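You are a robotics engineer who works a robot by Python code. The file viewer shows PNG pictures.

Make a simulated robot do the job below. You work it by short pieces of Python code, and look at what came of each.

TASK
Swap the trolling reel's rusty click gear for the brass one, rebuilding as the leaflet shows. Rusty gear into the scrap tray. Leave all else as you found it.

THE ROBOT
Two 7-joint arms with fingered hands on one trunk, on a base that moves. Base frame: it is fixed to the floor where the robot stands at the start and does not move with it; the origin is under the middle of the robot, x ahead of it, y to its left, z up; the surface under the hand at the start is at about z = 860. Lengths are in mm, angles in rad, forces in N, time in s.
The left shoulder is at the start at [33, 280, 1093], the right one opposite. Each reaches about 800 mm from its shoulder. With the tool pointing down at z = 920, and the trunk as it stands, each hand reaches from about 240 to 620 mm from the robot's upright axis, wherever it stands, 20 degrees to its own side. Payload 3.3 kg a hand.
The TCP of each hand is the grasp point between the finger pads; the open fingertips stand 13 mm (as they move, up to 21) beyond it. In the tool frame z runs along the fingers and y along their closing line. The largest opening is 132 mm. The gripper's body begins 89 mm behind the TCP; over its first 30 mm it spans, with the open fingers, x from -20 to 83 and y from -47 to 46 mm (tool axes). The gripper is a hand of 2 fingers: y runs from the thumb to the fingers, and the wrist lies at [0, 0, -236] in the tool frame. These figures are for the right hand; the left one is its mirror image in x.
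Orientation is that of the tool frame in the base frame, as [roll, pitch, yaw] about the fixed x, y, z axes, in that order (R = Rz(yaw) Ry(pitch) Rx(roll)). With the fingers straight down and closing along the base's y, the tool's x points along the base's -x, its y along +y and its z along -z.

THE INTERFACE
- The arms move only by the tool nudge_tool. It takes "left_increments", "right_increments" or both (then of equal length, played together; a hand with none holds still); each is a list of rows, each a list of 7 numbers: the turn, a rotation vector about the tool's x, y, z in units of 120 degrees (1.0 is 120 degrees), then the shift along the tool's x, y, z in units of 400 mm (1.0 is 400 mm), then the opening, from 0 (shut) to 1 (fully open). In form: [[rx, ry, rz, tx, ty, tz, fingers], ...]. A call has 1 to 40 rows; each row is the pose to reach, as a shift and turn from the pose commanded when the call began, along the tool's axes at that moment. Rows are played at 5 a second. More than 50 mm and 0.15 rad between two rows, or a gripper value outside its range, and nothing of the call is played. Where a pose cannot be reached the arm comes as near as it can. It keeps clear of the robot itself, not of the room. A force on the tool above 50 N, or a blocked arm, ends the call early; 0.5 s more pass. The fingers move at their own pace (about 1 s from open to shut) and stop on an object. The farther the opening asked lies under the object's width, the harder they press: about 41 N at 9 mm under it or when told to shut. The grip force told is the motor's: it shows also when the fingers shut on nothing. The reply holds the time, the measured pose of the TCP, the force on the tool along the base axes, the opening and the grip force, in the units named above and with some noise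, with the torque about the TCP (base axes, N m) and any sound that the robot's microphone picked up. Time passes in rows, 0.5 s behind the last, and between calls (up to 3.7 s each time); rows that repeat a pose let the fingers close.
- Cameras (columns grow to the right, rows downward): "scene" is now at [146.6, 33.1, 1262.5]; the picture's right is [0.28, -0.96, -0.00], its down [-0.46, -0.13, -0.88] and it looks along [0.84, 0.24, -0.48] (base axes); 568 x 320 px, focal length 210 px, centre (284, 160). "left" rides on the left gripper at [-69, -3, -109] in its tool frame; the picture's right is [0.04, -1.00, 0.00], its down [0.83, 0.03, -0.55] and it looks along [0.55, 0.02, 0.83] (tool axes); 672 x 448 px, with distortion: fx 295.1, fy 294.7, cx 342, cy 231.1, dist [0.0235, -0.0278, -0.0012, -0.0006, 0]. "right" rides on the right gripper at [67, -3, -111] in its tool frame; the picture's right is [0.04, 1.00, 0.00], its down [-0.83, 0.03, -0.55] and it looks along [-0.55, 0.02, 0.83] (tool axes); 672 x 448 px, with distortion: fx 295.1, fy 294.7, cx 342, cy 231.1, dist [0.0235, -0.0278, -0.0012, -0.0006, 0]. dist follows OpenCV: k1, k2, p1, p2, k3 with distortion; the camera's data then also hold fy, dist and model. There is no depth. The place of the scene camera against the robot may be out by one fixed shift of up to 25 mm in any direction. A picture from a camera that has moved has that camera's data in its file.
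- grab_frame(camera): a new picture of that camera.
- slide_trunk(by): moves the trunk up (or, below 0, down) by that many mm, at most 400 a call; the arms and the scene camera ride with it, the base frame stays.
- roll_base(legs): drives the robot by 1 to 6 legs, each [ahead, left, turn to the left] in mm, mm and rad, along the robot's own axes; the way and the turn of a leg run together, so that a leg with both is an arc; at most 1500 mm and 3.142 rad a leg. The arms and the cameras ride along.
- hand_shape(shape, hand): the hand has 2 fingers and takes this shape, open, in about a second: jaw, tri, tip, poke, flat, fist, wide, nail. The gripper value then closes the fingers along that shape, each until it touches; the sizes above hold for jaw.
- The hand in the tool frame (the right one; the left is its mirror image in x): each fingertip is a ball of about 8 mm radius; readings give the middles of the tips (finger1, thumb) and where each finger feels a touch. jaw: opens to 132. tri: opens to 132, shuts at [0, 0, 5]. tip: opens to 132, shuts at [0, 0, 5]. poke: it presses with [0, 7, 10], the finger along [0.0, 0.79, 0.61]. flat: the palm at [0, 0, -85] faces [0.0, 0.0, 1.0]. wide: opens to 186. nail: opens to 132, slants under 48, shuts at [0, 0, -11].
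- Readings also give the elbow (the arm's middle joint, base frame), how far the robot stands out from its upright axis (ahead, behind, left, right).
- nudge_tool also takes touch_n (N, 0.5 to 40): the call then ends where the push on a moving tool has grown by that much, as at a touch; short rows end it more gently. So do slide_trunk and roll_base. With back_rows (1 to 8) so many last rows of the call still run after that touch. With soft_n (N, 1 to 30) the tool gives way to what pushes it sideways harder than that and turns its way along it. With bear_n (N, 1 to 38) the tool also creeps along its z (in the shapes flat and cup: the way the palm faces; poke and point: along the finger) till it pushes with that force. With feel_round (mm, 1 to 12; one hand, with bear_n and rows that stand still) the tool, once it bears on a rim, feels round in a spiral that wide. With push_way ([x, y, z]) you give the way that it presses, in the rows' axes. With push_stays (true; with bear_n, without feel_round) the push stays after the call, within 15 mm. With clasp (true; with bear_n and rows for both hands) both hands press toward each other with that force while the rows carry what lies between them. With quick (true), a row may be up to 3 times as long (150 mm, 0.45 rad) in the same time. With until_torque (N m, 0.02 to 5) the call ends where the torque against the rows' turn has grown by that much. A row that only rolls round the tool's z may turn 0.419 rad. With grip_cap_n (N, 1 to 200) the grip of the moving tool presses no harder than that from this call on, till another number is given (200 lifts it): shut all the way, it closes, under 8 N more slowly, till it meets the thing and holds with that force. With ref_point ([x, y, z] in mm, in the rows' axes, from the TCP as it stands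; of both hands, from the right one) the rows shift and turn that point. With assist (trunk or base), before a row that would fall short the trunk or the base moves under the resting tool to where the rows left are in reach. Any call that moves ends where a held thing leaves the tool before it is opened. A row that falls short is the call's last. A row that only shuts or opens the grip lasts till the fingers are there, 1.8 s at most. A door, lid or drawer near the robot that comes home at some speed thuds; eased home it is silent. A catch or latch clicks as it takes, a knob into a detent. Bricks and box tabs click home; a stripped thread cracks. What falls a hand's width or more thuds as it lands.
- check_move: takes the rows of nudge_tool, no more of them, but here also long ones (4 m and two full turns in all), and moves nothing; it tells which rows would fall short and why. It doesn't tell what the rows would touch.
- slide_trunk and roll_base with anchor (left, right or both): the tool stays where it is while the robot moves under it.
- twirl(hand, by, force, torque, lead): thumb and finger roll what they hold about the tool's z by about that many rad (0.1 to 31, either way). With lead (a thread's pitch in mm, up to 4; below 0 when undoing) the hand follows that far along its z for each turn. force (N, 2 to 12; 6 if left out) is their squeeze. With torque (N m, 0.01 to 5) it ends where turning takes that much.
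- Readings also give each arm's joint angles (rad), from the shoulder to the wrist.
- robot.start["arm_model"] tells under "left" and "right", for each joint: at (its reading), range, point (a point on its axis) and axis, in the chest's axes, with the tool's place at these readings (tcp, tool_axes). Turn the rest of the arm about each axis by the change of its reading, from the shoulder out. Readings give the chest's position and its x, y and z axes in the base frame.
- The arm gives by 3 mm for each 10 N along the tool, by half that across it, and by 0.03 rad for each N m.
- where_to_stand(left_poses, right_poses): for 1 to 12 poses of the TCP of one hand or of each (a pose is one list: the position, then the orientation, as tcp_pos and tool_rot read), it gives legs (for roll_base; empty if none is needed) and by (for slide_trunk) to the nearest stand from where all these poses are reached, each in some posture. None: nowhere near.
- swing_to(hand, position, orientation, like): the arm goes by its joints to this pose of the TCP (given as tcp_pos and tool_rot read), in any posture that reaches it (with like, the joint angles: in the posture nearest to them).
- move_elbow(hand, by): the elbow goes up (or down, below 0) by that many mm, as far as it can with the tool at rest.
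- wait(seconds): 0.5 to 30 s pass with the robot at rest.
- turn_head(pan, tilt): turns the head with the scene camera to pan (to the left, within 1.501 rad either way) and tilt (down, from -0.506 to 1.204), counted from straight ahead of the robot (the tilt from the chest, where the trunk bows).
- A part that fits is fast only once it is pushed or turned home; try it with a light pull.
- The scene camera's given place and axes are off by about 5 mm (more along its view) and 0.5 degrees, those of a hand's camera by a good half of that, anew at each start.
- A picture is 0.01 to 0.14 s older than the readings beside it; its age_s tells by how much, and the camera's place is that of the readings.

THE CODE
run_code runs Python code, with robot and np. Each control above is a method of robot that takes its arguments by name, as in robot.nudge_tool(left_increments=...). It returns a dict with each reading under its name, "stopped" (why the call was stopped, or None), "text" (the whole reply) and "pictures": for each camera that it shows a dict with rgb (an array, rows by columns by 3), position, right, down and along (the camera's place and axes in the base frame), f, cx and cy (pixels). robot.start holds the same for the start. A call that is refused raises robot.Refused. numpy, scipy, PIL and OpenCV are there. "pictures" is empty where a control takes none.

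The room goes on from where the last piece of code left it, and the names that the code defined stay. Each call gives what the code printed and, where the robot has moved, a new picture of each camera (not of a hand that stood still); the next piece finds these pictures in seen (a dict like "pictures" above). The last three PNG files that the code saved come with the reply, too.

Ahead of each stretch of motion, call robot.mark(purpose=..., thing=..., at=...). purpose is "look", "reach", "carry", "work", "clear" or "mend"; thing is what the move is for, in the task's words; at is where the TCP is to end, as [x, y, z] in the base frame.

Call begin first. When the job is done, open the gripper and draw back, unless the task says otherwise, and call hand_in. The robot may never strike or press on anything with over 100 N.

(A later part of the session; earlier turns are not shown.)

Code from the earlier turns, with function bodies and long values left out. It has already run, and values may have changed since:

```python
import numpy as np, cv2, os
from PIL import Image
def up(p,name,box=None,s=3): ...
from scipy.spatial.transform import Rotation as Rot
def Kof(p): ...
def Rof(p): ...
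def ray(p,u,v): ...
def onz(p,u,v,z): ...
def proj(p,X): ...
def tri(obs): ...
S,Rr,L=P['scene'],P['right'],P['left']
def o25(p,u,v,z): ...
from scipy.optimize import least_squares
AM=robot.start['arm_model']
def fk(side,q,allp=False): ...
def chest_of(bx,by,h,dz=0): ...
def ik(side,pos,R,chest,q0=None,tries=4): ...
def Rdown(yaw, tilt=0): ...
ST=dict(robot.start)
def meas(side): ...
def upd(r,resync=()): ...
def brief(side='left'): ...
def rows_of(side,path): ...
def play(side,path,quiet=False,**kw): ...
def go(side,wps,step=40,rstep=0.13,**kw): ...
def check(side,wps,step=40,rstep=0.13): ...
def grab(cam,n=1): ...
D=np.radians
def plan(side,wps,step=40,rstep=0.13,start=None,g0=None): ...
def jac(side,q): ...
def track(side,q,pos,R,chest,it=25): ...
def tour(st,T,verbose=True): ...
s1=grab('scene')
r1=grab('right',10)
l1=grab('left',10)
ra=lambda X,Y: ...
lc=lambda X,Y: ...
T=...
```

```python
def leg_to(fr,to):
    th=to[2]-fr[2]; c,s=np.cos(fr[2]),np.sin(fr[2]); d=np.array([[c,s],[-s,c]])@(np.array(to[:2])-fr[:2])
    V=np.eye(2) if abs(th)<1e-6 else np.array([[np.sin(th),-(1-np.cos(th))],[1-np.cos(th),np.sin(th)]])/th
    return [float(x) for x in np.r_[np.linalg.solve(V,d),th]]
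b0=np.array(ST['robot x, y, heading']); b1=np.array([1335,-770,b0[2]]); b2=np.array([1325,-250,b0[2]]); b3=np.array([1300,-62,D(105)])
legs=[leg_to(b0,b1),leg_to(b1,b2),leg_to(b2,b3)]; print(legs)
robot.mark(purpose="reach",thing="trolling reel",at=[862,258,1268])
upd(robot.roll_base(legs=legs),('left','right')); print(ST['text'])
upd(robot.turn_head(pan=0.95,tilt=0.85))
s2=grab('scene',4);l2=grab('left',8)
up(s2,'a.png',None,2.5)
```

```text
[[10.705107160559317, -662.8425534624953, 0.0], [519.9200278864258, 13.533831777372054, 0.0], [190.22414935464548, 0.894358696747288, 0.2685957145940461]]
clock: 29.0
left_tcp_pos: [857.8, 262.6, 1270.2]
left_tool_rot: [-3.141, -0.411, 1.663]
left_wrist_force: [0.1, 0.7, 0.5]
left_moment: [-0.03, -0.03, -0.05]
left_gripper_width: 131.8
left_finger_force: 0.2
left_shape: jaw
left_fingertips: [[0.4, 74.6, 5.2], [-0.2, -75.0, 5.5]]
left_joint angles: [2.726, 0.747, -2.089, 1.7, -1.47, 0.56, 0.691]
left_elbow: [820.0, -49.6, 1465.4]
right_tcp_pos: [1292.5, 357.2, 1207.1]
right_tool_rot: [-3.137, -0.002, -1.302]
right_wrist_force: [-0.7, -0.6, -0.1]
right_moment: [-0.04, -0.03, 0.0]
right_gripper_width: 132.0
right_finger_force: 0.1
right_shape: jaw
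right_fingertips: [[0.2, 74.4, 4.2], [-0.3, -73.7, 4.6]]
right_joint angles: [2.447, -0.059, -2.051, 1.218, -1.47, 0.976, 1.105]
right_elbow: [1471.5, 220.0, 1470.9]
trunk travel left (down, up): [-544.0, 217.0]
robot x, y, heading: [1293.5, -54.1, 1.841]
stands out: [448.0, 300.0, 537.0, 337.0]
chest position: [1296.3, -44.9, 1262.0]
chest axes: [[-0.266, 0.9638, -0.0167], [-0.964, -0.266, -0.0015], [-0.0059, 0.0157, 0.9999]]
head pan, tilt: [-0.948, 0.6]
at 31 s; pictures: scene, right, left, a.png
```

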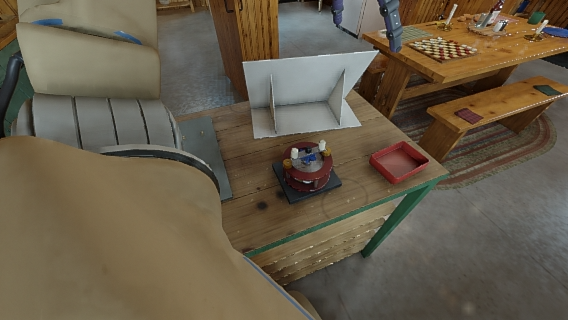

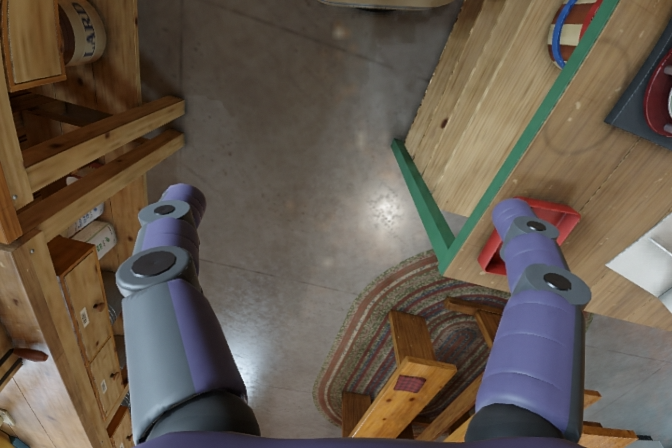

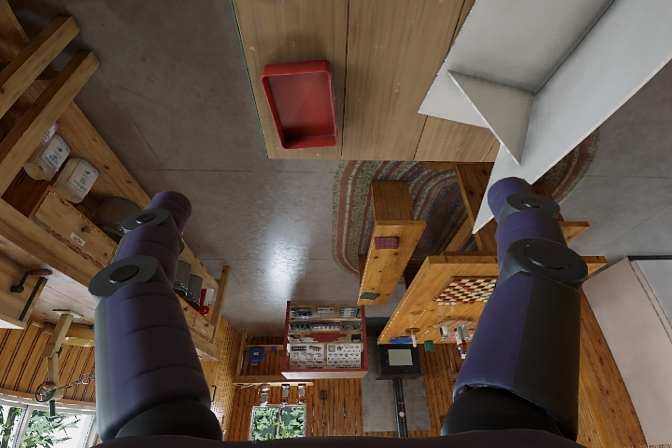

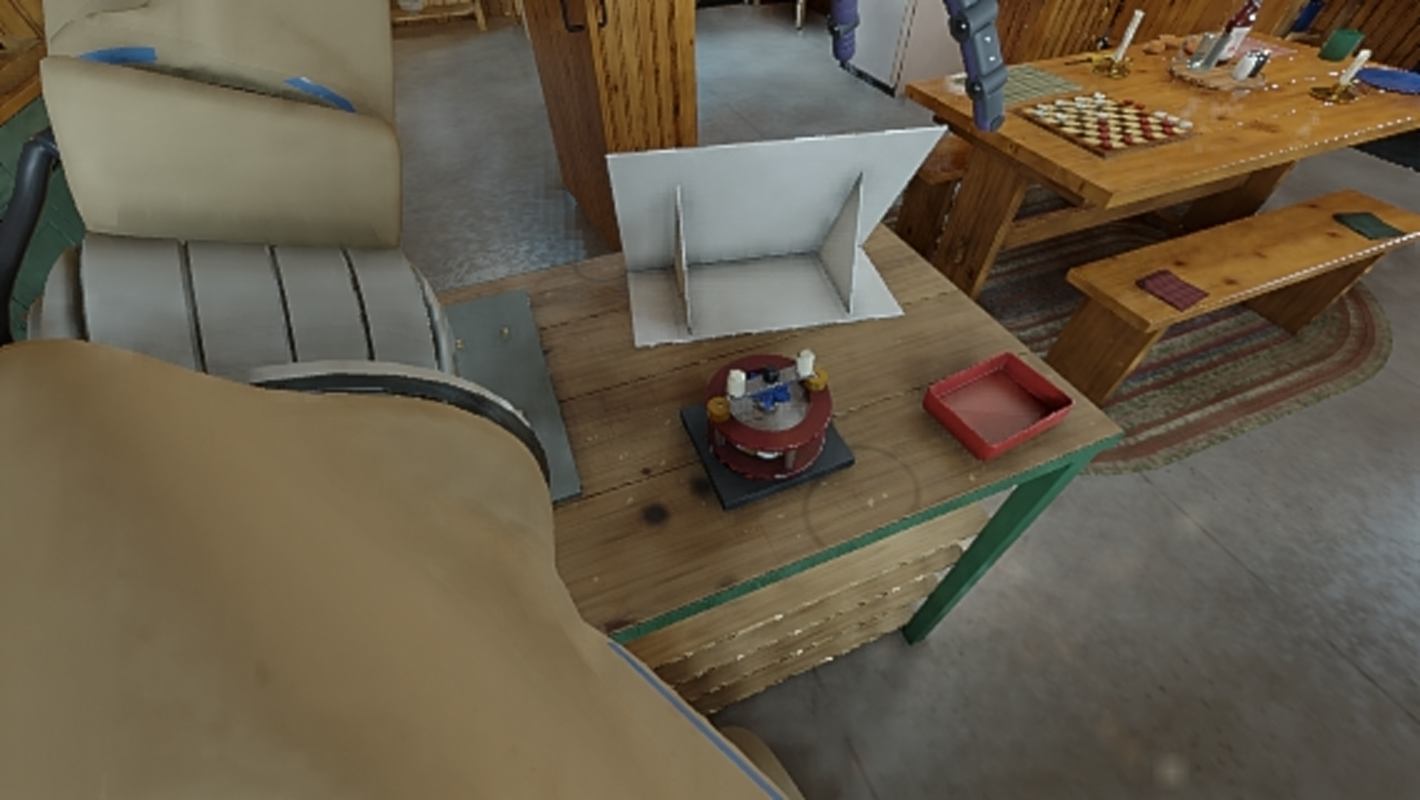

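```python
def chk(side,poses,start_path=()):
    path=[(np.array(p,float),Rdown(D(y),D(t)),.5) for p,y,t in poses]
    t=robot.check_move(**{side+'_increments':rows_of(side,path)})['text']; print(t.split('\n')[0]); return t
A0=(839,180)
chk('left',[((839,180,1060),90,0),((839,180,980),90,0),((839,180,890),90,0),((839,180,1030),90,0),((754,-117,960),135,0),((754,-117,875),135,0),((530,-90,920),180,0),((530,-90,875),180,0),((530,-224,875),180,0),((532,-290,875),180,0)])
chk('left',[((839,180,1060),180,0),((839,180,890),180,0),((839,180,1030),180,0),((530,-156,920),180,0),((530,-156,875),180,0),((470,-290,920),195,25),((464,-293,880),195,25)])
chk('left',[((839,180,1060),180,0),((839,118,950),180,0),((839,242,950),180,0),((839,242,1030),180,0),((740,-260,950),180,0),((740,-260,870),180,0)])
chk('left',[((839,180,1060),120,0),((890,440,960),110,25),((895,460,890),110,30)])
print([onz(l2,*q,893) for q in[(263,68),(329,62),(337,145),(284,148)]])
```

```text
left hand would fall short: row 5, 6, 7, 8, 9, 10 (row 5: joint 3, 5 at its end (1 is at the shoulder); short by 200.0 mm and 0.506 rad; another posture of the arm reaches the last pose; with assist the robot looks for a place from which the rows are in reach)
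left hand would fall short: row 4, 5, 6, 7 (row 4: joint 3, 5 at its end (1 is at the shoulder); short by 341.0 mm and 0.0 rad; another posture of the arm reaches the last pose; with assist the robot looks for a place from which the rows are in reach)
left hand would fall short: row 5, 6 (row 5: joint 3, 5 at its end (1 is at the shoulder); short by 342.0 mm and 0.0 rad; another posture of the arm reaches the last pose; with assist the robot looks for a place from which the rows are in reach)
every row is in reach
[array([964.703, 402.247, 893.   ]), array([866.149, 388.98 , 893.   ]), array([848.46 , 543.675, 893.   ]), array([950.781, 555.159, 893.   ])]
at 31 s; pictures: scene
```

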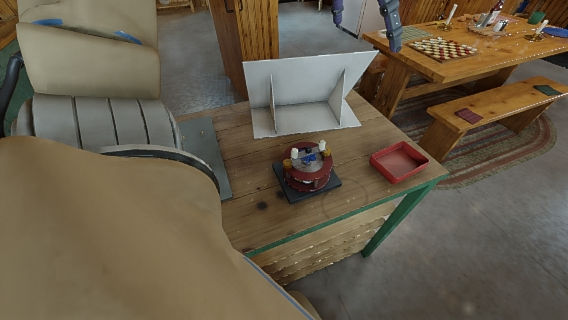

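```python
pre=[((839,180,1060),180,0),((839,180,1030),180,0)]
chk('left',pre+[((740,110,1000),180,0),((700,40,960),180,0),((660,-30,930),180,0),((600,-70,920),180,0),((530,-90,920),180,0),((530,-90,875),180,0),((530,-156,875),180,0),((530,-224,875),180,0),((532,-290,875),180,0),((532,-290,920),180,0),((470,-290,920),195,25),((464,-293,880),195,25)])
chk('left',pre+[((740,110,1000),180,0),((720,40,960),180,0),((720,-30,920),180,0),((740,-80,900),180,0),((754,-117,900),180,0),((754,-117,875),180,0),((754,-117,920),180,0),((754,-117,950),180,0)])
chk('left',pre+[((740,110,1000),180,0),((700,40,960),180,0),((660,-30,930),180,0),((640,-100,920),180,0),((640,-180,920),180,0),((660,-260,920),180,0),((740,-260,920),180,0),((740,-260,880),180,0)])
```

```text
left hand would fall short: row 4, 5, 6, 7, 8, 9, 10, 11, 12, 13, 14 (row 4: joint 3, 5 at its end (1 is at the shoulder); short by 55.0 mm and 0.0 rad; another posture of the arm reaches the last pose; with assist the robot looks for a place from which the rows are in reach)
left hand would fall short: row 4, 5, 6, 7, 8, 9, 10 (row 4: joint 3, 5 at its end (1 is at the shoulder); short by 49.0 mm and 0.0 rad; another posture of the arm reaches the last pose; with assist the robot looks for a place from which the rows are in reach)
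left hand would fall short: row 4, 5, 6, 7, 8, 9, 10 (row 4: joint 3, 5 at its end (1 is at the shoulder); short by 55.0 mm and 0.0 rad; another posture of the arm reaches the last pose; with assist the robot looks for a place from which the rows are in reach)
at 31 s; pictures: scene
```

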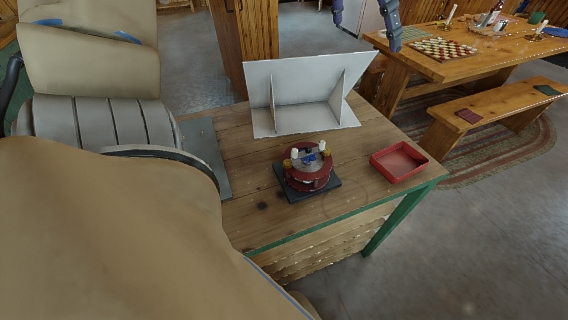

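```python
def chest_now(): return np.array(ST['chest position']),np.array(ST['chest axes']).T
def sols(side,pos,R,ch,n=60,seed=0):
    rg=np.array(AM[side]['range']); rs=np.random.RandomState(seed); out=[]
    for k in range(n):
        q,e,mg=track(side,rs.uniform(rg[:,0],rg[:,1]),pos,R,ch,60)
        if e<.003:
            el=ch[0]+ch[1]@fk(side,q,True)[2][3]
            if not any(np.abs(q-o[0])[:6].max()<.5 for o in out): out.append((q,mg,el))
    return out
ch=chest_now()
for nm,p in [('reel hi',(839,180,1030)),('reel lo',(839,180,890)),('mid',(700,40,960)),('rail',(754,-117,880)),('peg2',(530,-156,880))]:
    print(nm)
    for q,mg,el in sorted(sols('left',p,Rdown(np.pi),ch),key=lambda o:o[0][0]): print('  ',q.round(2),round(mg,2),el.round())
```

```text
reel hi
   [-0.9   2.21  0.93  1.97 -1.35  0.31  2.25] 0.12 [ 767.  -10. 1366.]
   [-0.58  2.52  0.28  2.02 -0.76  0.45  2.38] 0.05 [ 823.    0. 1447.]
   [ 2.2   0.95 -2.14  1.96 -1.39  0.3   2.24] 0.07 [ 764.   -9. 1359.]
   [ 2.33 -0.25  2.33  2.02  0.79  0.44  2.78] 0.16 [1012.  123. 1444.]
reel lo
   [-1.08  2.43  0.41  1.9  -0.69  0.11  2.33] 0.08 [ 791.   52. 1345.]
   [ 1.56  0.99 -1.83  1.83 -1.3  -0.08  2.13] 0.16 [ 754.    8. 1251.]
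   [ 1.86 -0.24  2.3   1.89  0.86  0.07  2.88] 0.16 [ 995.  178. 1323.]
mid
   [-0.38  2.28 -0.47  1.94 -0.5   0.33  1.83] 0.29 [ 777.  -80. 1418.]
   [-0.16  1.95 -0.26  1.9  -1.04  0.22  1.67] 0.43 [ 748. -136. 1358.]
   [1.98 0.23 1.93 1.9  1.02 0.22 2.32] 0.44 [ 863.  119. 1360.]
   [2.34 0.43 2.27 1.95 0.4  0.34 2.13] 0.29 [ 835.   47. 1426.]
rail
   [-0.89  2.32 -1.07  2.19  0.49 -0.11  1.62] 0.25 [ 761.  -23. 1363.]
   [-0.39  2.16 -1.13  2.2   0.03 -0.09  1.54] 0.32 [ 758. -111. 1386.]
   [ 0.56  2.03 -1.5   2.19 -0.61 -0.12  1.42] 0.33 [ 772. -229. 1351.]
   [ 1.11  2.04 -1.76  2.17 -0.94 -0.15  1.36] 0.34 [ 786. -273. 1306.]
   [ 1.78  0.64  2.01  2.17  1.02 -0.16  1.71] 0.34 [ 777.   50. 1294.]
   [ 2.33  0.85  2.07  2.19  0.41 -0.1   1.61] 0.32 [ 759.  -38. 1370.]
peg2
   [-0.81  1.86 -0.89  1.01  0.22  0.74  1.64] 0.34 [ 732. -126. 1291.]
   [-0.76  1.59  0.01  0.71 -1.03  0.56  0.61] 0.4 [ 735. -159. 1247.]
   [-0.4   1.76 -0.82  0.98 -0.44  0.72  1.13] 0.75 [ 735. -153. 1285.]
   [ 0.13  1.32  0.84  0.1  -1.28 -0.95 -0.42] 0.06 [ 739. -159. 1213.]
   [ 0.16  0.93  1.57  0.74 -1.   -1.75 -0.84] 0.26 [ 775. -151. 1113.]
   [ 0.18  0.78  1.32  1.02  0.04 -1.82 -1.7 ] 0.19 [ 796. -129. 1078.]
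   [ 0.24  0.86  1.07  0.85  0.82 -1.79 -2.32] 0.22 [ 780. -120. 1099.]
   [ 0.84  1.53 -1.48  0.61 -1.14  0.5   0.49] 0.33 [ 735. -154. 1238.]
   [ 1.39  1.55 -2.08  0.67 -1.09  0.53  0.55] 0.38 [ 735. -157. 1243.]
   [1.7  1.25 2.26 0.76 0.97 0.58 2.27] 0.3 [ 730. -110. 1253.]
   [2.41 1.29 2.26 1.02 0.1  0.75 1.54] 0.31 [ 733. -131. 1293.]
at 31 s; pictures: none, as the robot has not moved
```

```python
def tour2(ch,q,T):
    q=np.array(q,float); out=[]; p0=None
    for nm,pos,yaw,tl in T:
        R1=Rdown(D(yaw),D(tl))
        path=[(np.array(pos,float),R1,0)] if p0 is None else plan('left',[dict(p=pos,R=R1)],60,.25,start=(p0,R0)); em=0
        for p,R,_ in path:
            q,e,mg=track('left',q,p,R,ch,40 if p0 is None else 22); em=max(em,e)
        p0,R0=path[-1][:2]; out.append('%s:%s%.2f'%(nm,'X' if e>.01 else ('x' if em>.02 else ''),mg))
    return ' '.join(out),q
T=[('hi',(839,180,1060),180,0),('lo',(839,180,890),180,0),('nut',(839,118,950),180,0),('nut2',(839,242,950),180,0),('nut2h',(839,242,1020),180,0),('hi',(839,180,1040),180,0),('rail',(754,-117,900),180,0),('mat',(740,-260,875),180,0),('p1',(528,-90,875),180,0),('p4',(532,-290,875),180,0),('gear',(464,-293,880),195,22),('hi',(839,180,1040),180,0),('tray',(905,450,890),100,25)]
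qB=[-0.75,2.35,0.6,2.0,-1.05,0.4,2.3]; qC=[2.33,-0.25,2.33,2.02,0.79,0.44,2.78]
for nm,c in [('now',chest_now()),('h95',chest_of(1275,-70,D(95),170)),('h90',chest_of(1265,-100,D(90),170))]:
    print(nm,'B',*tour2(c,qB,T)); print(nm,'C',*tour2(c,qC,T))
```

```text
now B hi:0.22 lo:0.07 nut:0.31 nut2:0.07 nut2h:0.10 hi:0.25 rail:0.28 mat:0.44 p1:0.23 p4:0.01 gear:0.35 hi:0.21 tray:X0.00 [-1.152  2.566  0.705  1.34  -0.541 -0.022  1.015]
now C hi:0.16 lo:0.18 nut:0.21 nut2:0.09 nut2h:0.10 hi:0.17 rail:0.29 mat:0.54 p1:0.16 p4:0.38 gear:0.55 hi:0.16 tray:0.03 [ 1.68  -0.376  2.357  1.117  0.652  0.03   2.154]
h95 B hi:0.27 lo:0.26 nut:0.08 nut2:0.28 nut2h:0.29 hi:0.26 rail:x0.20 mat:0.08 p1:0.73 p4:X0.00 gear:0.36 hi:0.26 tray:X0.00 [-1.152  2.566  0.627  1.497 -0.56  -0.121  1.124]
h95 C hi:0.21 lo:0.25 nut:0.08 nut2:0.22 nut2h:0.24 hi:0.22 rail:x0.20 mat:0.36 p1:0.59 p4:0.18 gear:0.63 hi:0.17 tray:0.06 [ 1.815 -0.344  2.377  1.458  0.629 -0.136  2.08 ]
h90 B hi:0.27 lo:0.31 nut:0.08 nut2:0.32 nut2h:0.32 hi:0.26 rail:x0.16 mat:0.03 p1:0.67 p4:0.02 gear:0.24 hi:0.26 tray:X0.00 [-1.152  2.566  0.564  1.466 -0.534 -0.093  1.167]
h90 C hi:0.24 lo:0.26 nut:0.08 nut2:0.23 nut2h:0.25 hi:0.25 rail:x0.17 mat:0.29 p1:0.55 p4:0.30 gear:0.61 hi:0.20 tray:0.11 [ 1.786 -0.291  2.318  1.43   0.653 -0.133  2.138]
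at 31 s; pictures: none, as the robot has not moved
```

```python
ch=chest_now()
def Rlean(yaw,az,tilt):
    ax=np.cross([0,0,-1.],[np.cos(az),np.sin(az),0]); return Rot.from_rotvec(ax*tilt).as_matrix()@Rdown(yaw)
q0=np.array(ST['left_joint angles'])
qe,e,mg=track('left',qB,(839,150,1130),Rdown(D(90)),ch,60); print(qe,e,mg)
for s in np.linspace(0,1,9):
    p,R,pts=fk('left',q0+(qe-q0)*s,True); print(round(s,2),(ch[0]+ch[1]@p).round(),(ch[1]@R[:,2]).round(2),'elbow',(ch[0]+ch[1]@pts[3]).round(),'wrist',(ch[0]+ch[1]@pts[5]).round())
for az,tl in[(60,30),(60,40),(45,35),(75,35)]:
    q,e,mg=track('left',qB,(895,440,890),Rlean(D(az),D(az),D(tl)),ch,60); print(az,tl,q,round(e,3),round(mg,2))
```

```text
[-0.328  2.383  0.491  2.028 -1.191  0.668  0.666] 1.4785436552731434e-15 0.18222256949492888
0.0 [ 861.  259. 1272.] [-0.04  0.4  -0.92] elbow [ 821.  -48. 1466.] wrist [ 870.  164. 1488.]
0.12 [ 903.  264. 1203.] [ 0.29  0.34 -0.9 ] elbow [ 772.  -26. 1390.] wrist [ 835.  185. 1415.]
0.25 [ 907.  250. 1161.] [ 0.5   0.34 -0.8 ] elbow [ 742.  -46. 1318.] wrist [ 788.  170. 1349.]
0.38 [ 877.  221. 1133.] [ 0.57  0.4  -0.72] elbow [ 730.  -97. 1274.] wrist [ 742.  126. 1302.]
0.5 [ 829.  179. 1117.] [ 0.51  0.47 -0.72] elbow [ 734. -156. 1272.] wrist [ 709.   69. 1288.]
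0.62 [ 786.  136. 1120.] [ 0.37  0.46 -0.81] elbow [ 749. -197. 1311.] wrist [ 699.   27. 1311.]
0.75 [ 766.  113. 1139.] [ 0.21  0.36 -0.91] elbow [ 768. -197. 1374.] wrist [ 716.   28. 1354.]
0.88 [ 782.  123. 1151.] [ 0.08  0.19 -0.98] elbow [ 789. -149. 1433.] wrist [ 763.   77. 1382.]
1.0 [ 839.  150. 1130.] [-0. -0. -1.] elbow [ 813.  -63. 1462.] wrist [ 839.  150. 1366.]
60 30 [-1.152  2.566  0.49   1.222 -0.065  0.334  0.341] 0.84 0.0
60 40 [-1.152  2.566  0.375  1.29   0.227  0.217  0.361] 0.858 0.0
45 35 [-1.152  2.566  0.446  1.096  0.142  0.545  0.153] 1.0 0.0
75 35 [-1.152  2.566  0.475  1.395 -0.047  0.025  0.567] 0.746 0.0
at 31 s; pictures: none, as the robot has not moved
```

```python
def rpy(R): return [float(x) for x in Rot.from_matrix(R).as_euler('xyz')]
robot.mark(purpose="reach",thing="cap",at=[839,150,1130])
qe2,e,mg=track('left',[-0.55,2.42,0.5,2.03,-1.1,0.6,0.7],(839,150,1130),Rdown(D(90)),ch,5); print(qe2,e)
upd(robot.swing_to(hand='left',position=[839,150,1130],orientation=rpy(Rdown(D(90))),like=[float(x) for x in qe2]),('left',)); brief()
def shot(n=6,side='left'):
    ps=[];tp=[];tr=[]
    for _ in range(n):
        r=robot.grab_frame(camera=side); ps.append(r['pictures'][side])
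        if side+'_tcp_pos' in r: tp.append(r[side+'_tcp_pos']); tr.append(r[side+'_tool_rot'])
    p=dict(ps[-1]); p['rgb']=np.mean([q['rgb'].astype(float) for q in ps],0).round().astype(np.uint8)
    for k in('position','right','down','along'): p[k]=np.mean([q[k] for q in ps],0)
    if tp: p['tcp']=np.mean(tp,0); p['R']=Rot.from_euler('xyz',tr).mean().as_matrix(); p['tcp_sd']=np.std(tp,0)
    else: p['tcp'],p['R']=meas(side)
    p['pos_sd']=np.std([q['position'] for q in ps],0)
    return p
V={}
V['a']=shot(8); print({k:v for k,v in V['a'].items() if k!='rgb'})
print(robot.grab_frame(camera='left')['text'])
up(V['a'],'a.png',(210,50,480,270),5)
```

```text
[-0.329  2.383  0.492  2.028 -1.193  0.668  0.666] 4.3954088090200574e-09
left t 36.2 pos [ 837.2  150.2 1129.8] yaw 90.2 z [ 0.002 -0.003 -1.   ] F [-0.4, 0.2, 0.1] M [-0.01, 0.04, 0.0] w 131.8 gf 0.1 q [-0.304, 2.386, 0.478, 2.044, -1.183, 0.677, 0.679]  
{'position': array([ 835.6,   81.5, 1239.7]), 'right': array([-0.999,  0.036, -0.002]), 'down': array([0.029, 0.833, 0.552]), 'along': array([ 0.021,  0.552, -0.834]), 'f': 295.1, 'cx': 342.0, 'cy': 231.1, 'fy': 294.7, 'dist': array([ 0.024, -0.028, -0.001, -0.001,  0.   ]), 'model': 'radial', 'age_s': 0.025, 'tcp': array([ 837.2,  150.2, 1129.8]), 'R': array([[-0.004,  1.   ,  0.002],
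       [ 1.   ,  0.004, -0.003],
       [-0.003,  0.002, -1.   ]]), 'pos_sd': array([0., 0., 0.])}
taken
at 36 s; pictures: scene, left, a.png
```

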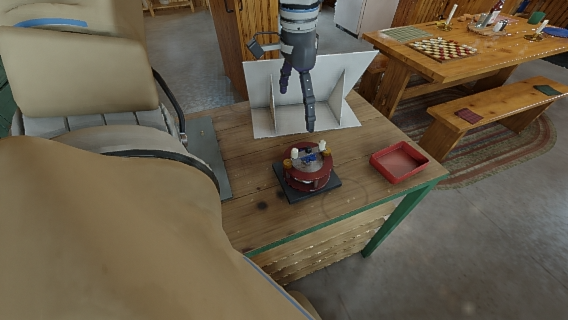

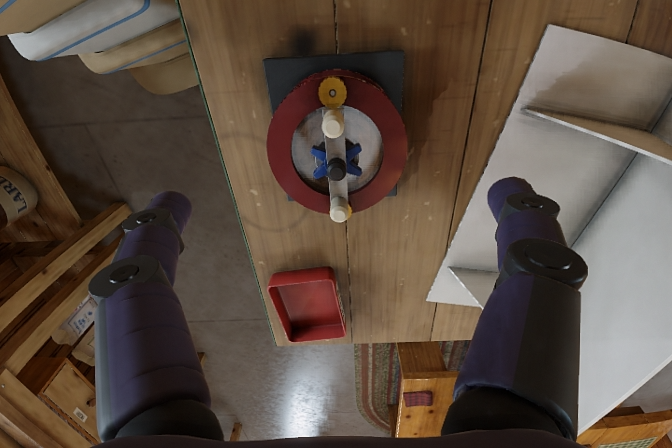

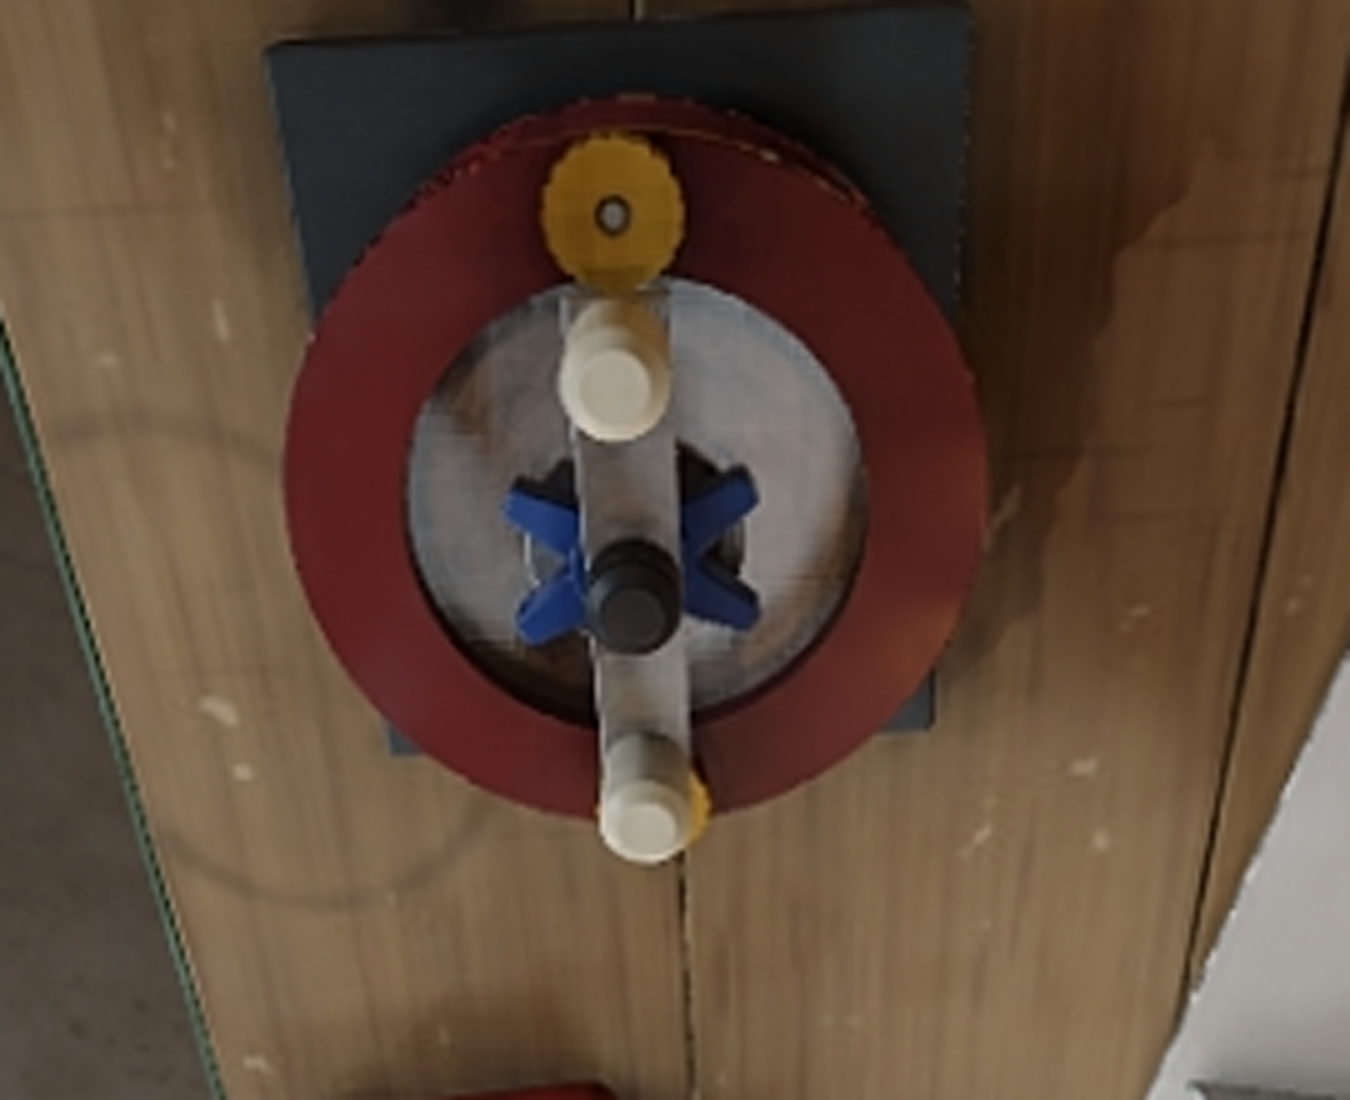

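```python
pre=[((839,180,1060),180,0),((839,180,1030),180,0)]
chk('left',pre+[((740,110,1000),180,0),((700,40,960),180,0),((660,-30,930),180,0),((600,-70,920),180,0),((530,-90,920),180,0),((530,-90,875),180,0),((530,-156,875),180,0),((530,-224,875),180,0),((532,-290,875),180,0),((532,-290,920),180,0),((470,-290,920),195,25),((464,-293,880),195,25)])
chk('left',pre+[((790,40,1000),180,0),((754,-117,950),180,0),((754,-117,875),180,0),((754,-117,920),180,0),((740,-260,920),180,0),((740,-260,870),180,0)])
chk('left',pre+[((839,180,885),180,0),((839,242,950),180,0),((839,242,1010),180,0),((839,118,1010),180,0),((839,118,950),180,0)])
print('cap guess',onz(V['a'],210+632/5-.4,50+617/5-.4,992))
robot.mark(purpose="reach",thing="cap",at=[838,180,1045])
go('left',[dict(p=[838,178,1045],R=Rdown(D(130)),g=40/132)],step=20)
V['b']=shot(8); up(V['b'],'a.png',(170,40,520,330),4)
```

```text
left hand would fall short: row 13, 14 (row 13: joint 4 at its end (1 is at the shoulder); short by 36.0 mm and 0.332 rad; another posture of the arm reaches the last pose; with assist the robot looks for a place from which the rows are in reach)
every row is in reach
every row is in reach
cap guess [845.045 183.234 992.   ]
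left t 37.9 pos [ 837.7  178.  1046.8] yaw 129.7 z [ 0.    -0.001 -1.   ] F [-0.3, -0.7, 0.0] M [0.0, 0.0, 0.05] w 51.4 gf 3.5 q [-0.606, 2.361, 0.524, 2.021, -1.056, 0.442, 1.435]  
   | left joints allow a turn about the tool's z of: [4.363, -1.571]
at 38 s; pictures: scene, left, a.png
```

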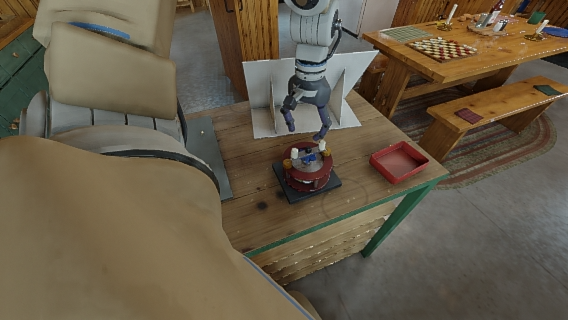

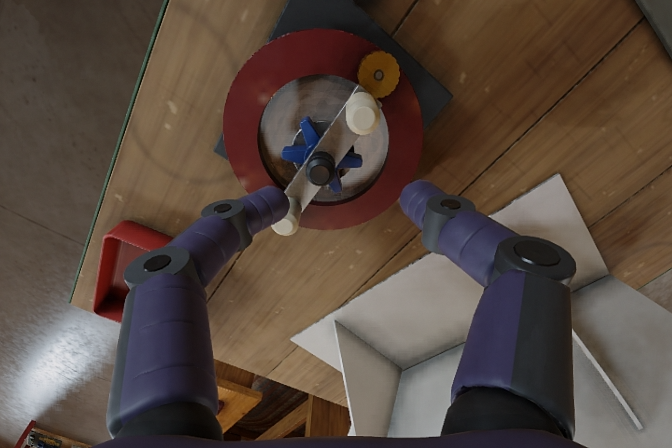

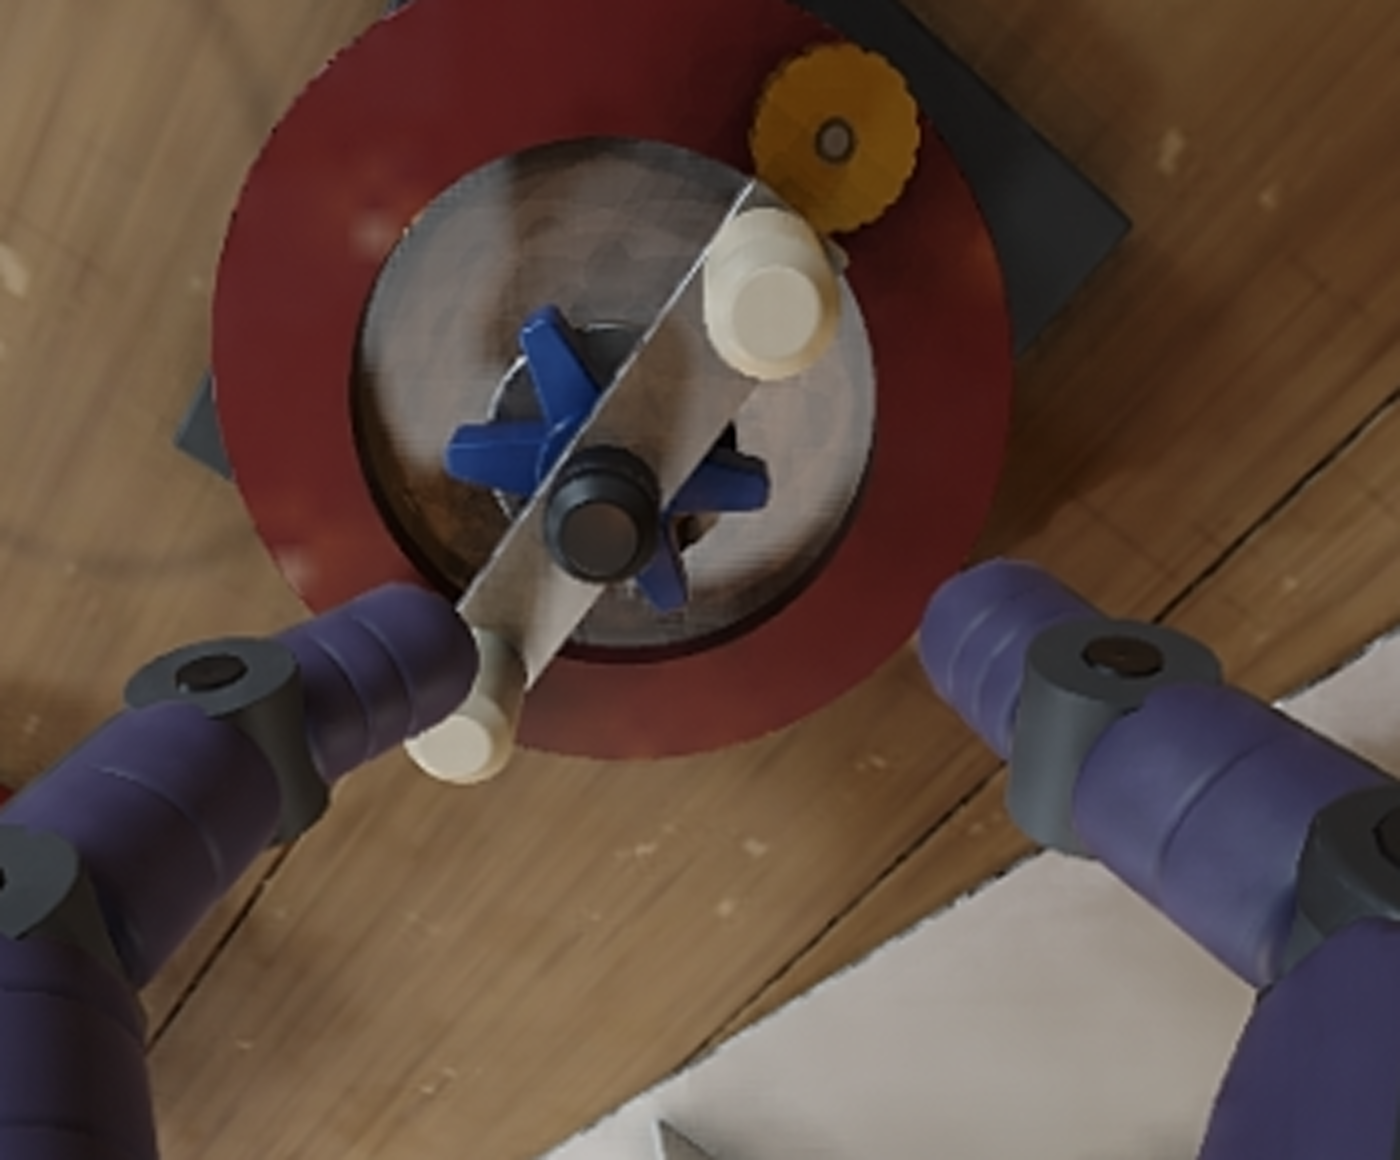

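```python
import pickle
# nominal camera-in-tool from the pictures
def cam_in_tool(p): return p['R'].T@(np.array(p['position'])-p['tcp']),p['R'].T@Rof(p)
for k in V: print(k,*cam_in_tool(V[k]))
C0t=np.mean([cam_in_tool(V[k])[0] for k in V],0); C0R=Rot.from_matrix([cam_in_tool(V[k])[1] for k in V]).mean().as_matrix()
CAL=np.zeros(6)
def cal(p,c=None):
    c=CAL if c is None else c
    q=dict(p); Rc=p['R']@C0R@Rot.from_rotvec(c[3:]).as_matrix()
    q['position']=p['tcp']+p['R']@(C0t+c[:3]); q['right'],q['down'],q['along']=Rc.T; return q
def ortho(p,z,c,half,res=.25,raw=False):
    # top view, image right = +y, image down = +x
    n=int(2*half/res); g=(np.arange(n)+.5)*res-half
    Y,X=np.meshgrid(c[1]+g,c[0]+g); W=np.stack([X,Y,np.full_like(X,z)],-1).reshape(-1,3)
    cc=(W-p['position'])@Rof(p); x=cc[:,0]/cc[:,2];y=cc[:,1]/cc[:,2]; r2=x*x+y*y; k1,k2,p1,p2,_=p.get('dist',np.zeros(5))
    f=1+k1*r2+k2*r2*r2; u=p['f']*(x*f+2*p1*x*y+p2*(r2+2*x*x))+p['cx']; v=p.get('fy',p['f'])*(y*f+p1*(r2+2*y*y)+2*p2*x*y)+p['cy']
    bad=(cc[:,2]<1)|(r2>2.2); u[bad]=-10;v[bad]=-10
    U=u.reshape(n,n).astype(np.float32);Vv=v.reshape(n,n).astype(np.float32)
    im=cv2.remap(p['rgb'],U,Vv,cv2.INTER_CUBIC)
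    return (im,U,Vv) if raw else im
def match(ka,kb,z=860,c=(780,180),half=330,res=.8,win=20,srch=12,thr=.8):
    pa,pb=cal(V[ka]),cal(V[kb]); A,Ua,Va=ortho(pa,z,c,half,res,True);B,Ub,Vb=ortho(pb,z,c,half,res,True)
    def prep(I):
        g=cv2.cvtColor(I,cv2.COLOR_RGB2GRAY).astype(np.float32); return cv2.GaussianBlur(g,(0,0),1)-cv2.GaussianBlur(g,(0,0),8)
    a,b=prep(A),prep(B)
    ok=lambda U,W:(U>8)&(U<664)&(W>8)&(W<430)
    m=cv2.erode((ok(Ua,Va)&ok(Ub,Vb)).astype(np.uint8),np.ones((2*win+2*srch+1,)*2,np.uint8))
    m[:win+srch+1]=0;m[-win-srch-1:]=0;m[:,:win+srch+1]=0;m[:,-win-srch-1:]=0
    pts=cv2.goodFeaturesToTrack(np.clip(a,-12,12),400,.02,14,mask=m,blockSize=9); out=[]
    if pts is None: return out
    for x,y in pts[:,0].astype(int):
        T=a[y-win:y+win+1,x-win:x+win+1]; Sx=b[y-win-srch:y+win+srch+1,x-win-srch:x+win+srch+1]
        Rm=cv2.matchTemplate(Sx,T,cv2.TM_CCOEFF_NORMED); j,i=np.unravel_index(Rm.argmax(),Rm.shape)
        if Rm[j,i]<thr or not(0<i<2*srch and 0<j<2*srch): continue
        H=np.array([[Rm[j,i+1]+Rm[j,i-1]-2*Rm[j,i],(Rm[j+1,i+1]+Rm[j-1,i-1]-Rm[j+1,i-1]-Rm[j-1,i+1])/4],[0,Rm[j+1,i]+Rm[j-1,i]-2*Rm[j,i]]]);H[1,0]=H[0,1]
        ev=np.linalg.eigvalsh(-H)
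        if ev[0]<.012: continue
        d=-np.linalg.solve(H,[(Rm[j,i+1]-Rm[j,i-1])/2,(Rm[j+1,i]-Rm[j-1,i])/2])
        if np.abs(d).max()>1: continue
        xb,yb=x+i-srch+d[0],y+j-srch+d[1]
        w=lambda x,y:[c[0]-half+(y+.5)*res,c[1]-half+(x+.5)*res,z]
        out.append((ka,proj(pa,w(x,y))[0],kb,proj(pb,w(xb,yb))[0],np.array(w(x,y)),np.array(w(xb,yb))))
    return out
M=match('a','b'); print(len(M))
for m in M: print(m[4][:2].round(),(m[5]-m[4])[:2].round(1))
Image.fromarray(np.hstack([ortho(cal(V[k]),860,(780,180),330,.8) for k in 'ab'])).save('a.png')
```

```text
a [ -69.022   -1.714 -109.696] [[ 0.04   0.831  0.554]
 [-0.999  0.033  0.022]
 [ 0.    -0.555  0.832]]
b [ -69.163   -2.699 -109.029] [[ 0.043  0.833  0.551]
 [-0.999  0.035  0.025]
 [ 0.001 -0.552  0.834]]
35
[671. 409.] [3.3 3.8]
[746. 445.] [4.2 5.4]
[898. 178.] [-4.9 -1.8]
[966. 280.] [4.7 5. ]
[974. 258.] [4.7 4.8]
[998. 379.] [5.  5.7]
[726. 287.] [4.5 4.4]
[997. 391.] [4.8 5.6]
[663. 130.] [4.9 3.7]
[713. 314.] [4.5 4.4]
[965. 266.] [4.7 4.9]
[980. 388.] [4.9 5.6]
[713. 242.] [4.5 4.2]
[753. 314.] [4.3 4.5]
[748. 304.] [4.4 4.6]
[745. 432.] [4.2 5.4]
[810. 463.] [4.2 6. ]
[664. 102.] [4.9 3.7]
[653. 102.] [5.  3.8]
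[785. 378.] [4.4 5. ]
[745. 341.] [4.3 4.4]
[918. 381.] [4.7 4.9]
[926. 325.] [4.6 5.1]
[966. 414.] [4.7 5.7]
[661. 404.] [2. 5.]
[953. 398.] [4.5 5.8]
[700. 479.] [3.4 5.9]
[941. 329.] [4.6 5.3]
[755.  94.] [4.9 3.1]
[957. 249.] [4.7 4.8]
[971. 324.] [4.8 5.3]
[972. 313.] [4.8 5.4]
[786.  92.] [5.  3.4]
[913. 306.] [4.5 4.5]
[902. 190.] [-4.4 -2.7]
at 38 s; pictures: a.png
```

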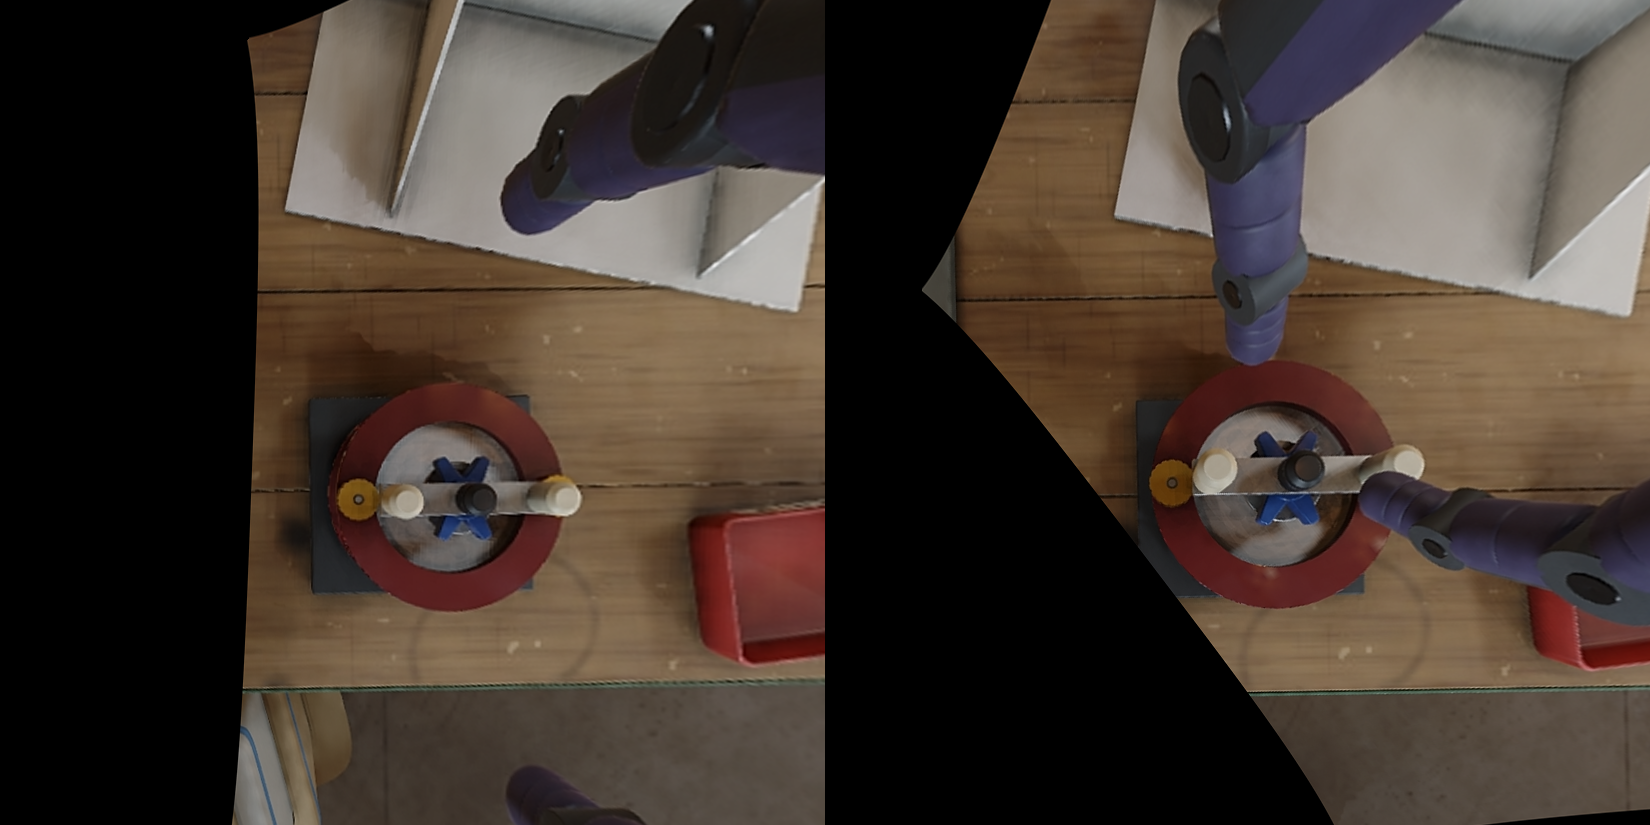

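```python
_p=dict(L); _p['tcp']=np.array(robot.start['left_tcp_pos']); _p['R']=Rot.from_euler('xyz',robot.start['left_tool_rot']).as_matrix()
print(cam_in_tool(_p))
C0t=(cam_in_tool(_p)[0]+cam_in_tool(V['b'])[0])/2; C0R=Rot.from_matrix([cam_in_tool(_p)[1],cam_in_tool(V['b'])[1]]).mean().as_matrix()
def fixpose(p):
    p['R']=Rot.from_matrix(Rof(p)@C0R.T).as_matrix(); p['tcp']=np.array(p['position'])-p['R']@C0t; return p
def shot(n=6):
    p=grab('left',n); return fixpose(p)
for k in V: fixpose(V[k]); print(k,V[k]['tcp'])
def px(box,s,X,Y): return np.array([box[0]+(X+.5)/s-.5,box[1]+(Y+.5)/s-.5])
PM=[(m[0],m[1],m[2],m[3]) for m in match('a','b') if (m[5]-m[4])[0]>3.7 and m[4][0]<990]
ba_=(210,50);bb_=(170,40)
FE={'cap':[('a',px(ba_,5,632,617)),('b',px(bb_,4,597,537))],'knobN':[('a',px(ba_,5,614,384)),('b',px(bb_,4,774,310))],'knobF':[('a',px(ba_,5,644,829)),('b',px(bb_,4,457,743))],
    'stud':[('a',px(ba_,5,612,214)),('b',px(bb_,4,834,141))],'bc':[('a',px(ba_,5,969,6)),('b',px(bb_,4,1130,226))],'bc2':[('a',px(ba_,5,390,756)),('b',px(bb_,4,175,440))]}
ZT=860.
def solve():
    global CAL,ZT
    def f(x):
        c=np.r_[x[:3],x[3:6]/1000]; W={k:cal(V[k],c) for k in V}; r=[]
        for ka,ua,kb,ub in PM:
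            r+=list((proj(W[kb],onz(W[ka],*ua,x[6]))[0]-ub)/.4)
        for nm,ob in FE.items():
            X,_=tri([(W[k],*u) for k,u in ob])
            for k,u in ob: r+=list((proj(W[k],X)[0]-u)/.3)
        return np.r_[r,x[:3]/2.5,x[3:6]/5,(x[6]-860)/2]
    s=least_squares(f,np.r_[CAL[:3],CAL[3:]*1000,ZT],loss='soft_l1'); CAL=np.r_[s.x[:3],s.x[3:6]/1000]; ZT=s.x[6]
    print('cal',s.x,'sd',np.sqrt(np.diag(np.linalg.inv(s.jac.T@s.jac))),'rms',np.sqrt(np.mean(s.fun**2)))
    for nm,ob in FE.items():
        X,e=tri([(cal(V[k]),*u) for k,u in ob]); print(nm,X,np.round(e,2))
solve()
```

```text
(array([ -68.998,   -2.776, -108.902]), array([[ 0.041,  0.831,  0.554],
       [-0.999,  0.034,  0.022],
       [-0.001, -0.554,  0.832]]))
a [ 838.113  150.455 1130.649]
b [ 838.051  177.962 1046.761]
cal [  4.985   0.543  -0.971  -7.768   2.002   1.978 859.395] sd [0.848 0.649 1.763 1.858 3.209 4.649 1.718] rms 1.7551092097062528
cap [845.14  191.808 989.85 ] [0.01 0.01]
knobN [845.843 149.607 995.534] [0.18 0.18]
knobF [844.56  231.233 998.159] [0.23 0.23]
stud [846.213 130.968 954.621] [0.15 0.15]
bc [771.975 105.914 876.731] [0.06 0.06]
bc2 [918.052 276.794 877.394] [0.73 0.73]
at 38 s; pictures: none, as the robot has not moved
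```

```python
def circ(c,r,n=90,R=np.eye(3)):
    a=np.linspace(0,2*np.pi,n,endpoint=False); return np.array(c,float)+(np.stack([np.cos(a),np.sin(a),0*a],1)*r)@R.T
def show(p,name,box,s,curves=(),gamma=1.0):
    im=p['rgb'][box[1]:box[3],box[0]:box[2]]
    if gamma!=1: im=(255*(im/255.)**gamma).astype(np.uint8)
    im=cv2.resize(np.ascontiguousarray(im),None,fx=s,fy=s,interpolation=cv2.INTER_CUBIC)
    for pts,col in curves:
        uv=proj(p,pts) if np.shape(pts)[-1]==3 else np.atleast_2d(pts)
        for u,v in uv: cv2.circle(im,(int(round((u-box[0]+.5)*s-.5)),int(round((v-box[1]+.5)*s-.5))),1 if len(uv)>4 else 3,col,-1)
    if name: Image.fromarray(im).save(name)
    return im
def ball(p,c,r=8):
    d=np.array(c)-p['position']; L_=np.linalg.norm(d); d/=L_; a=np.cross(d,[.3,.5,.8]);a/=np.linalg.norm(a)
    return circ(c,r*L_/np.sqrt(L_**2-r*r),60,np.stack([a,np.cross(d,a),d],1))
print(ST['left_fingertips'],ST['left_gripper_width'])
pb=cal(V['b']); pn=cal(V['b'],np.zeros(6)); cur=[]
for t in ST['left_fingertips']:
    c=pb['tcp']+pb['R']@np.array(t); cur+=[(proj(pb,ball(pb,c)),(0,255,0)),(proj(pn,ball(pn,c)),(255,255,0))]
show(pb,'a.png',(230,150,470,250),7,cur,.7)
```

```text
[[-0.3, 30.2, 5.2], [-0.3, -38.8, 4.5]] 51.4
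at 38 s; pictures: a.png
```

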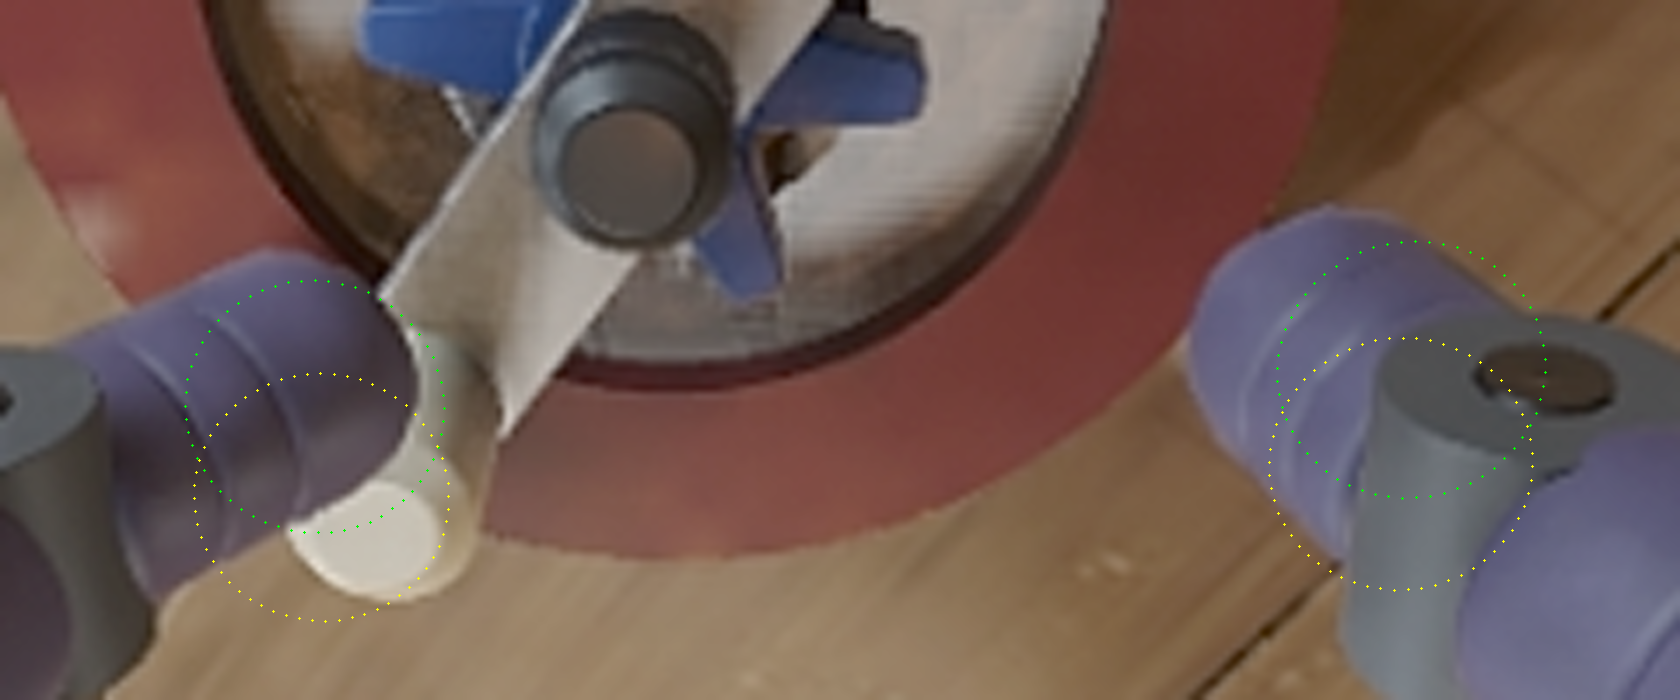

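```python
upd(robot.wait(seconds=.5)); brief(); print(ST['left_fingertips'])
V['b2']=shot(8); print(V['b2']['tcp'])
def tipshow(p,name,box=(230,150,470,250),s=7,extra=()):
    pb=cal(p); cur=list(extra)
    for t in ST['left_fingertips']:
        c=pb['tcp']+pb['R']@np.array(t); cur+=[(ball(pb,c),(0,255,0))]
    return show(pb,name,box,s,cur,.7)
tipshow(V['b2'],'a.png');
```

```text
left t 38.5 pos [ 837.7  177.7 1047. ] yaw 129.5 z [ 0.002 -0.002 -1.   ] F [-0.8, -0.3, 0.9] M [0.01, 0.02, 0.02] w 38.7 gf 0.0 q [-0.604, 2.36, 0.524, 2.021, -1.058, 0.442, 1.433]  
   | left_mean force: [-0.48, 0.0, 0.06]
   | right_mean force: [0.18, -0.01, -0.33]
[[0.5, 27.1, 6.2], [0.0, -28.8, 5.2]]
[ 837.951  178.036 1046.76 ]
at 38 s; pictures: scene, left, a.png
```

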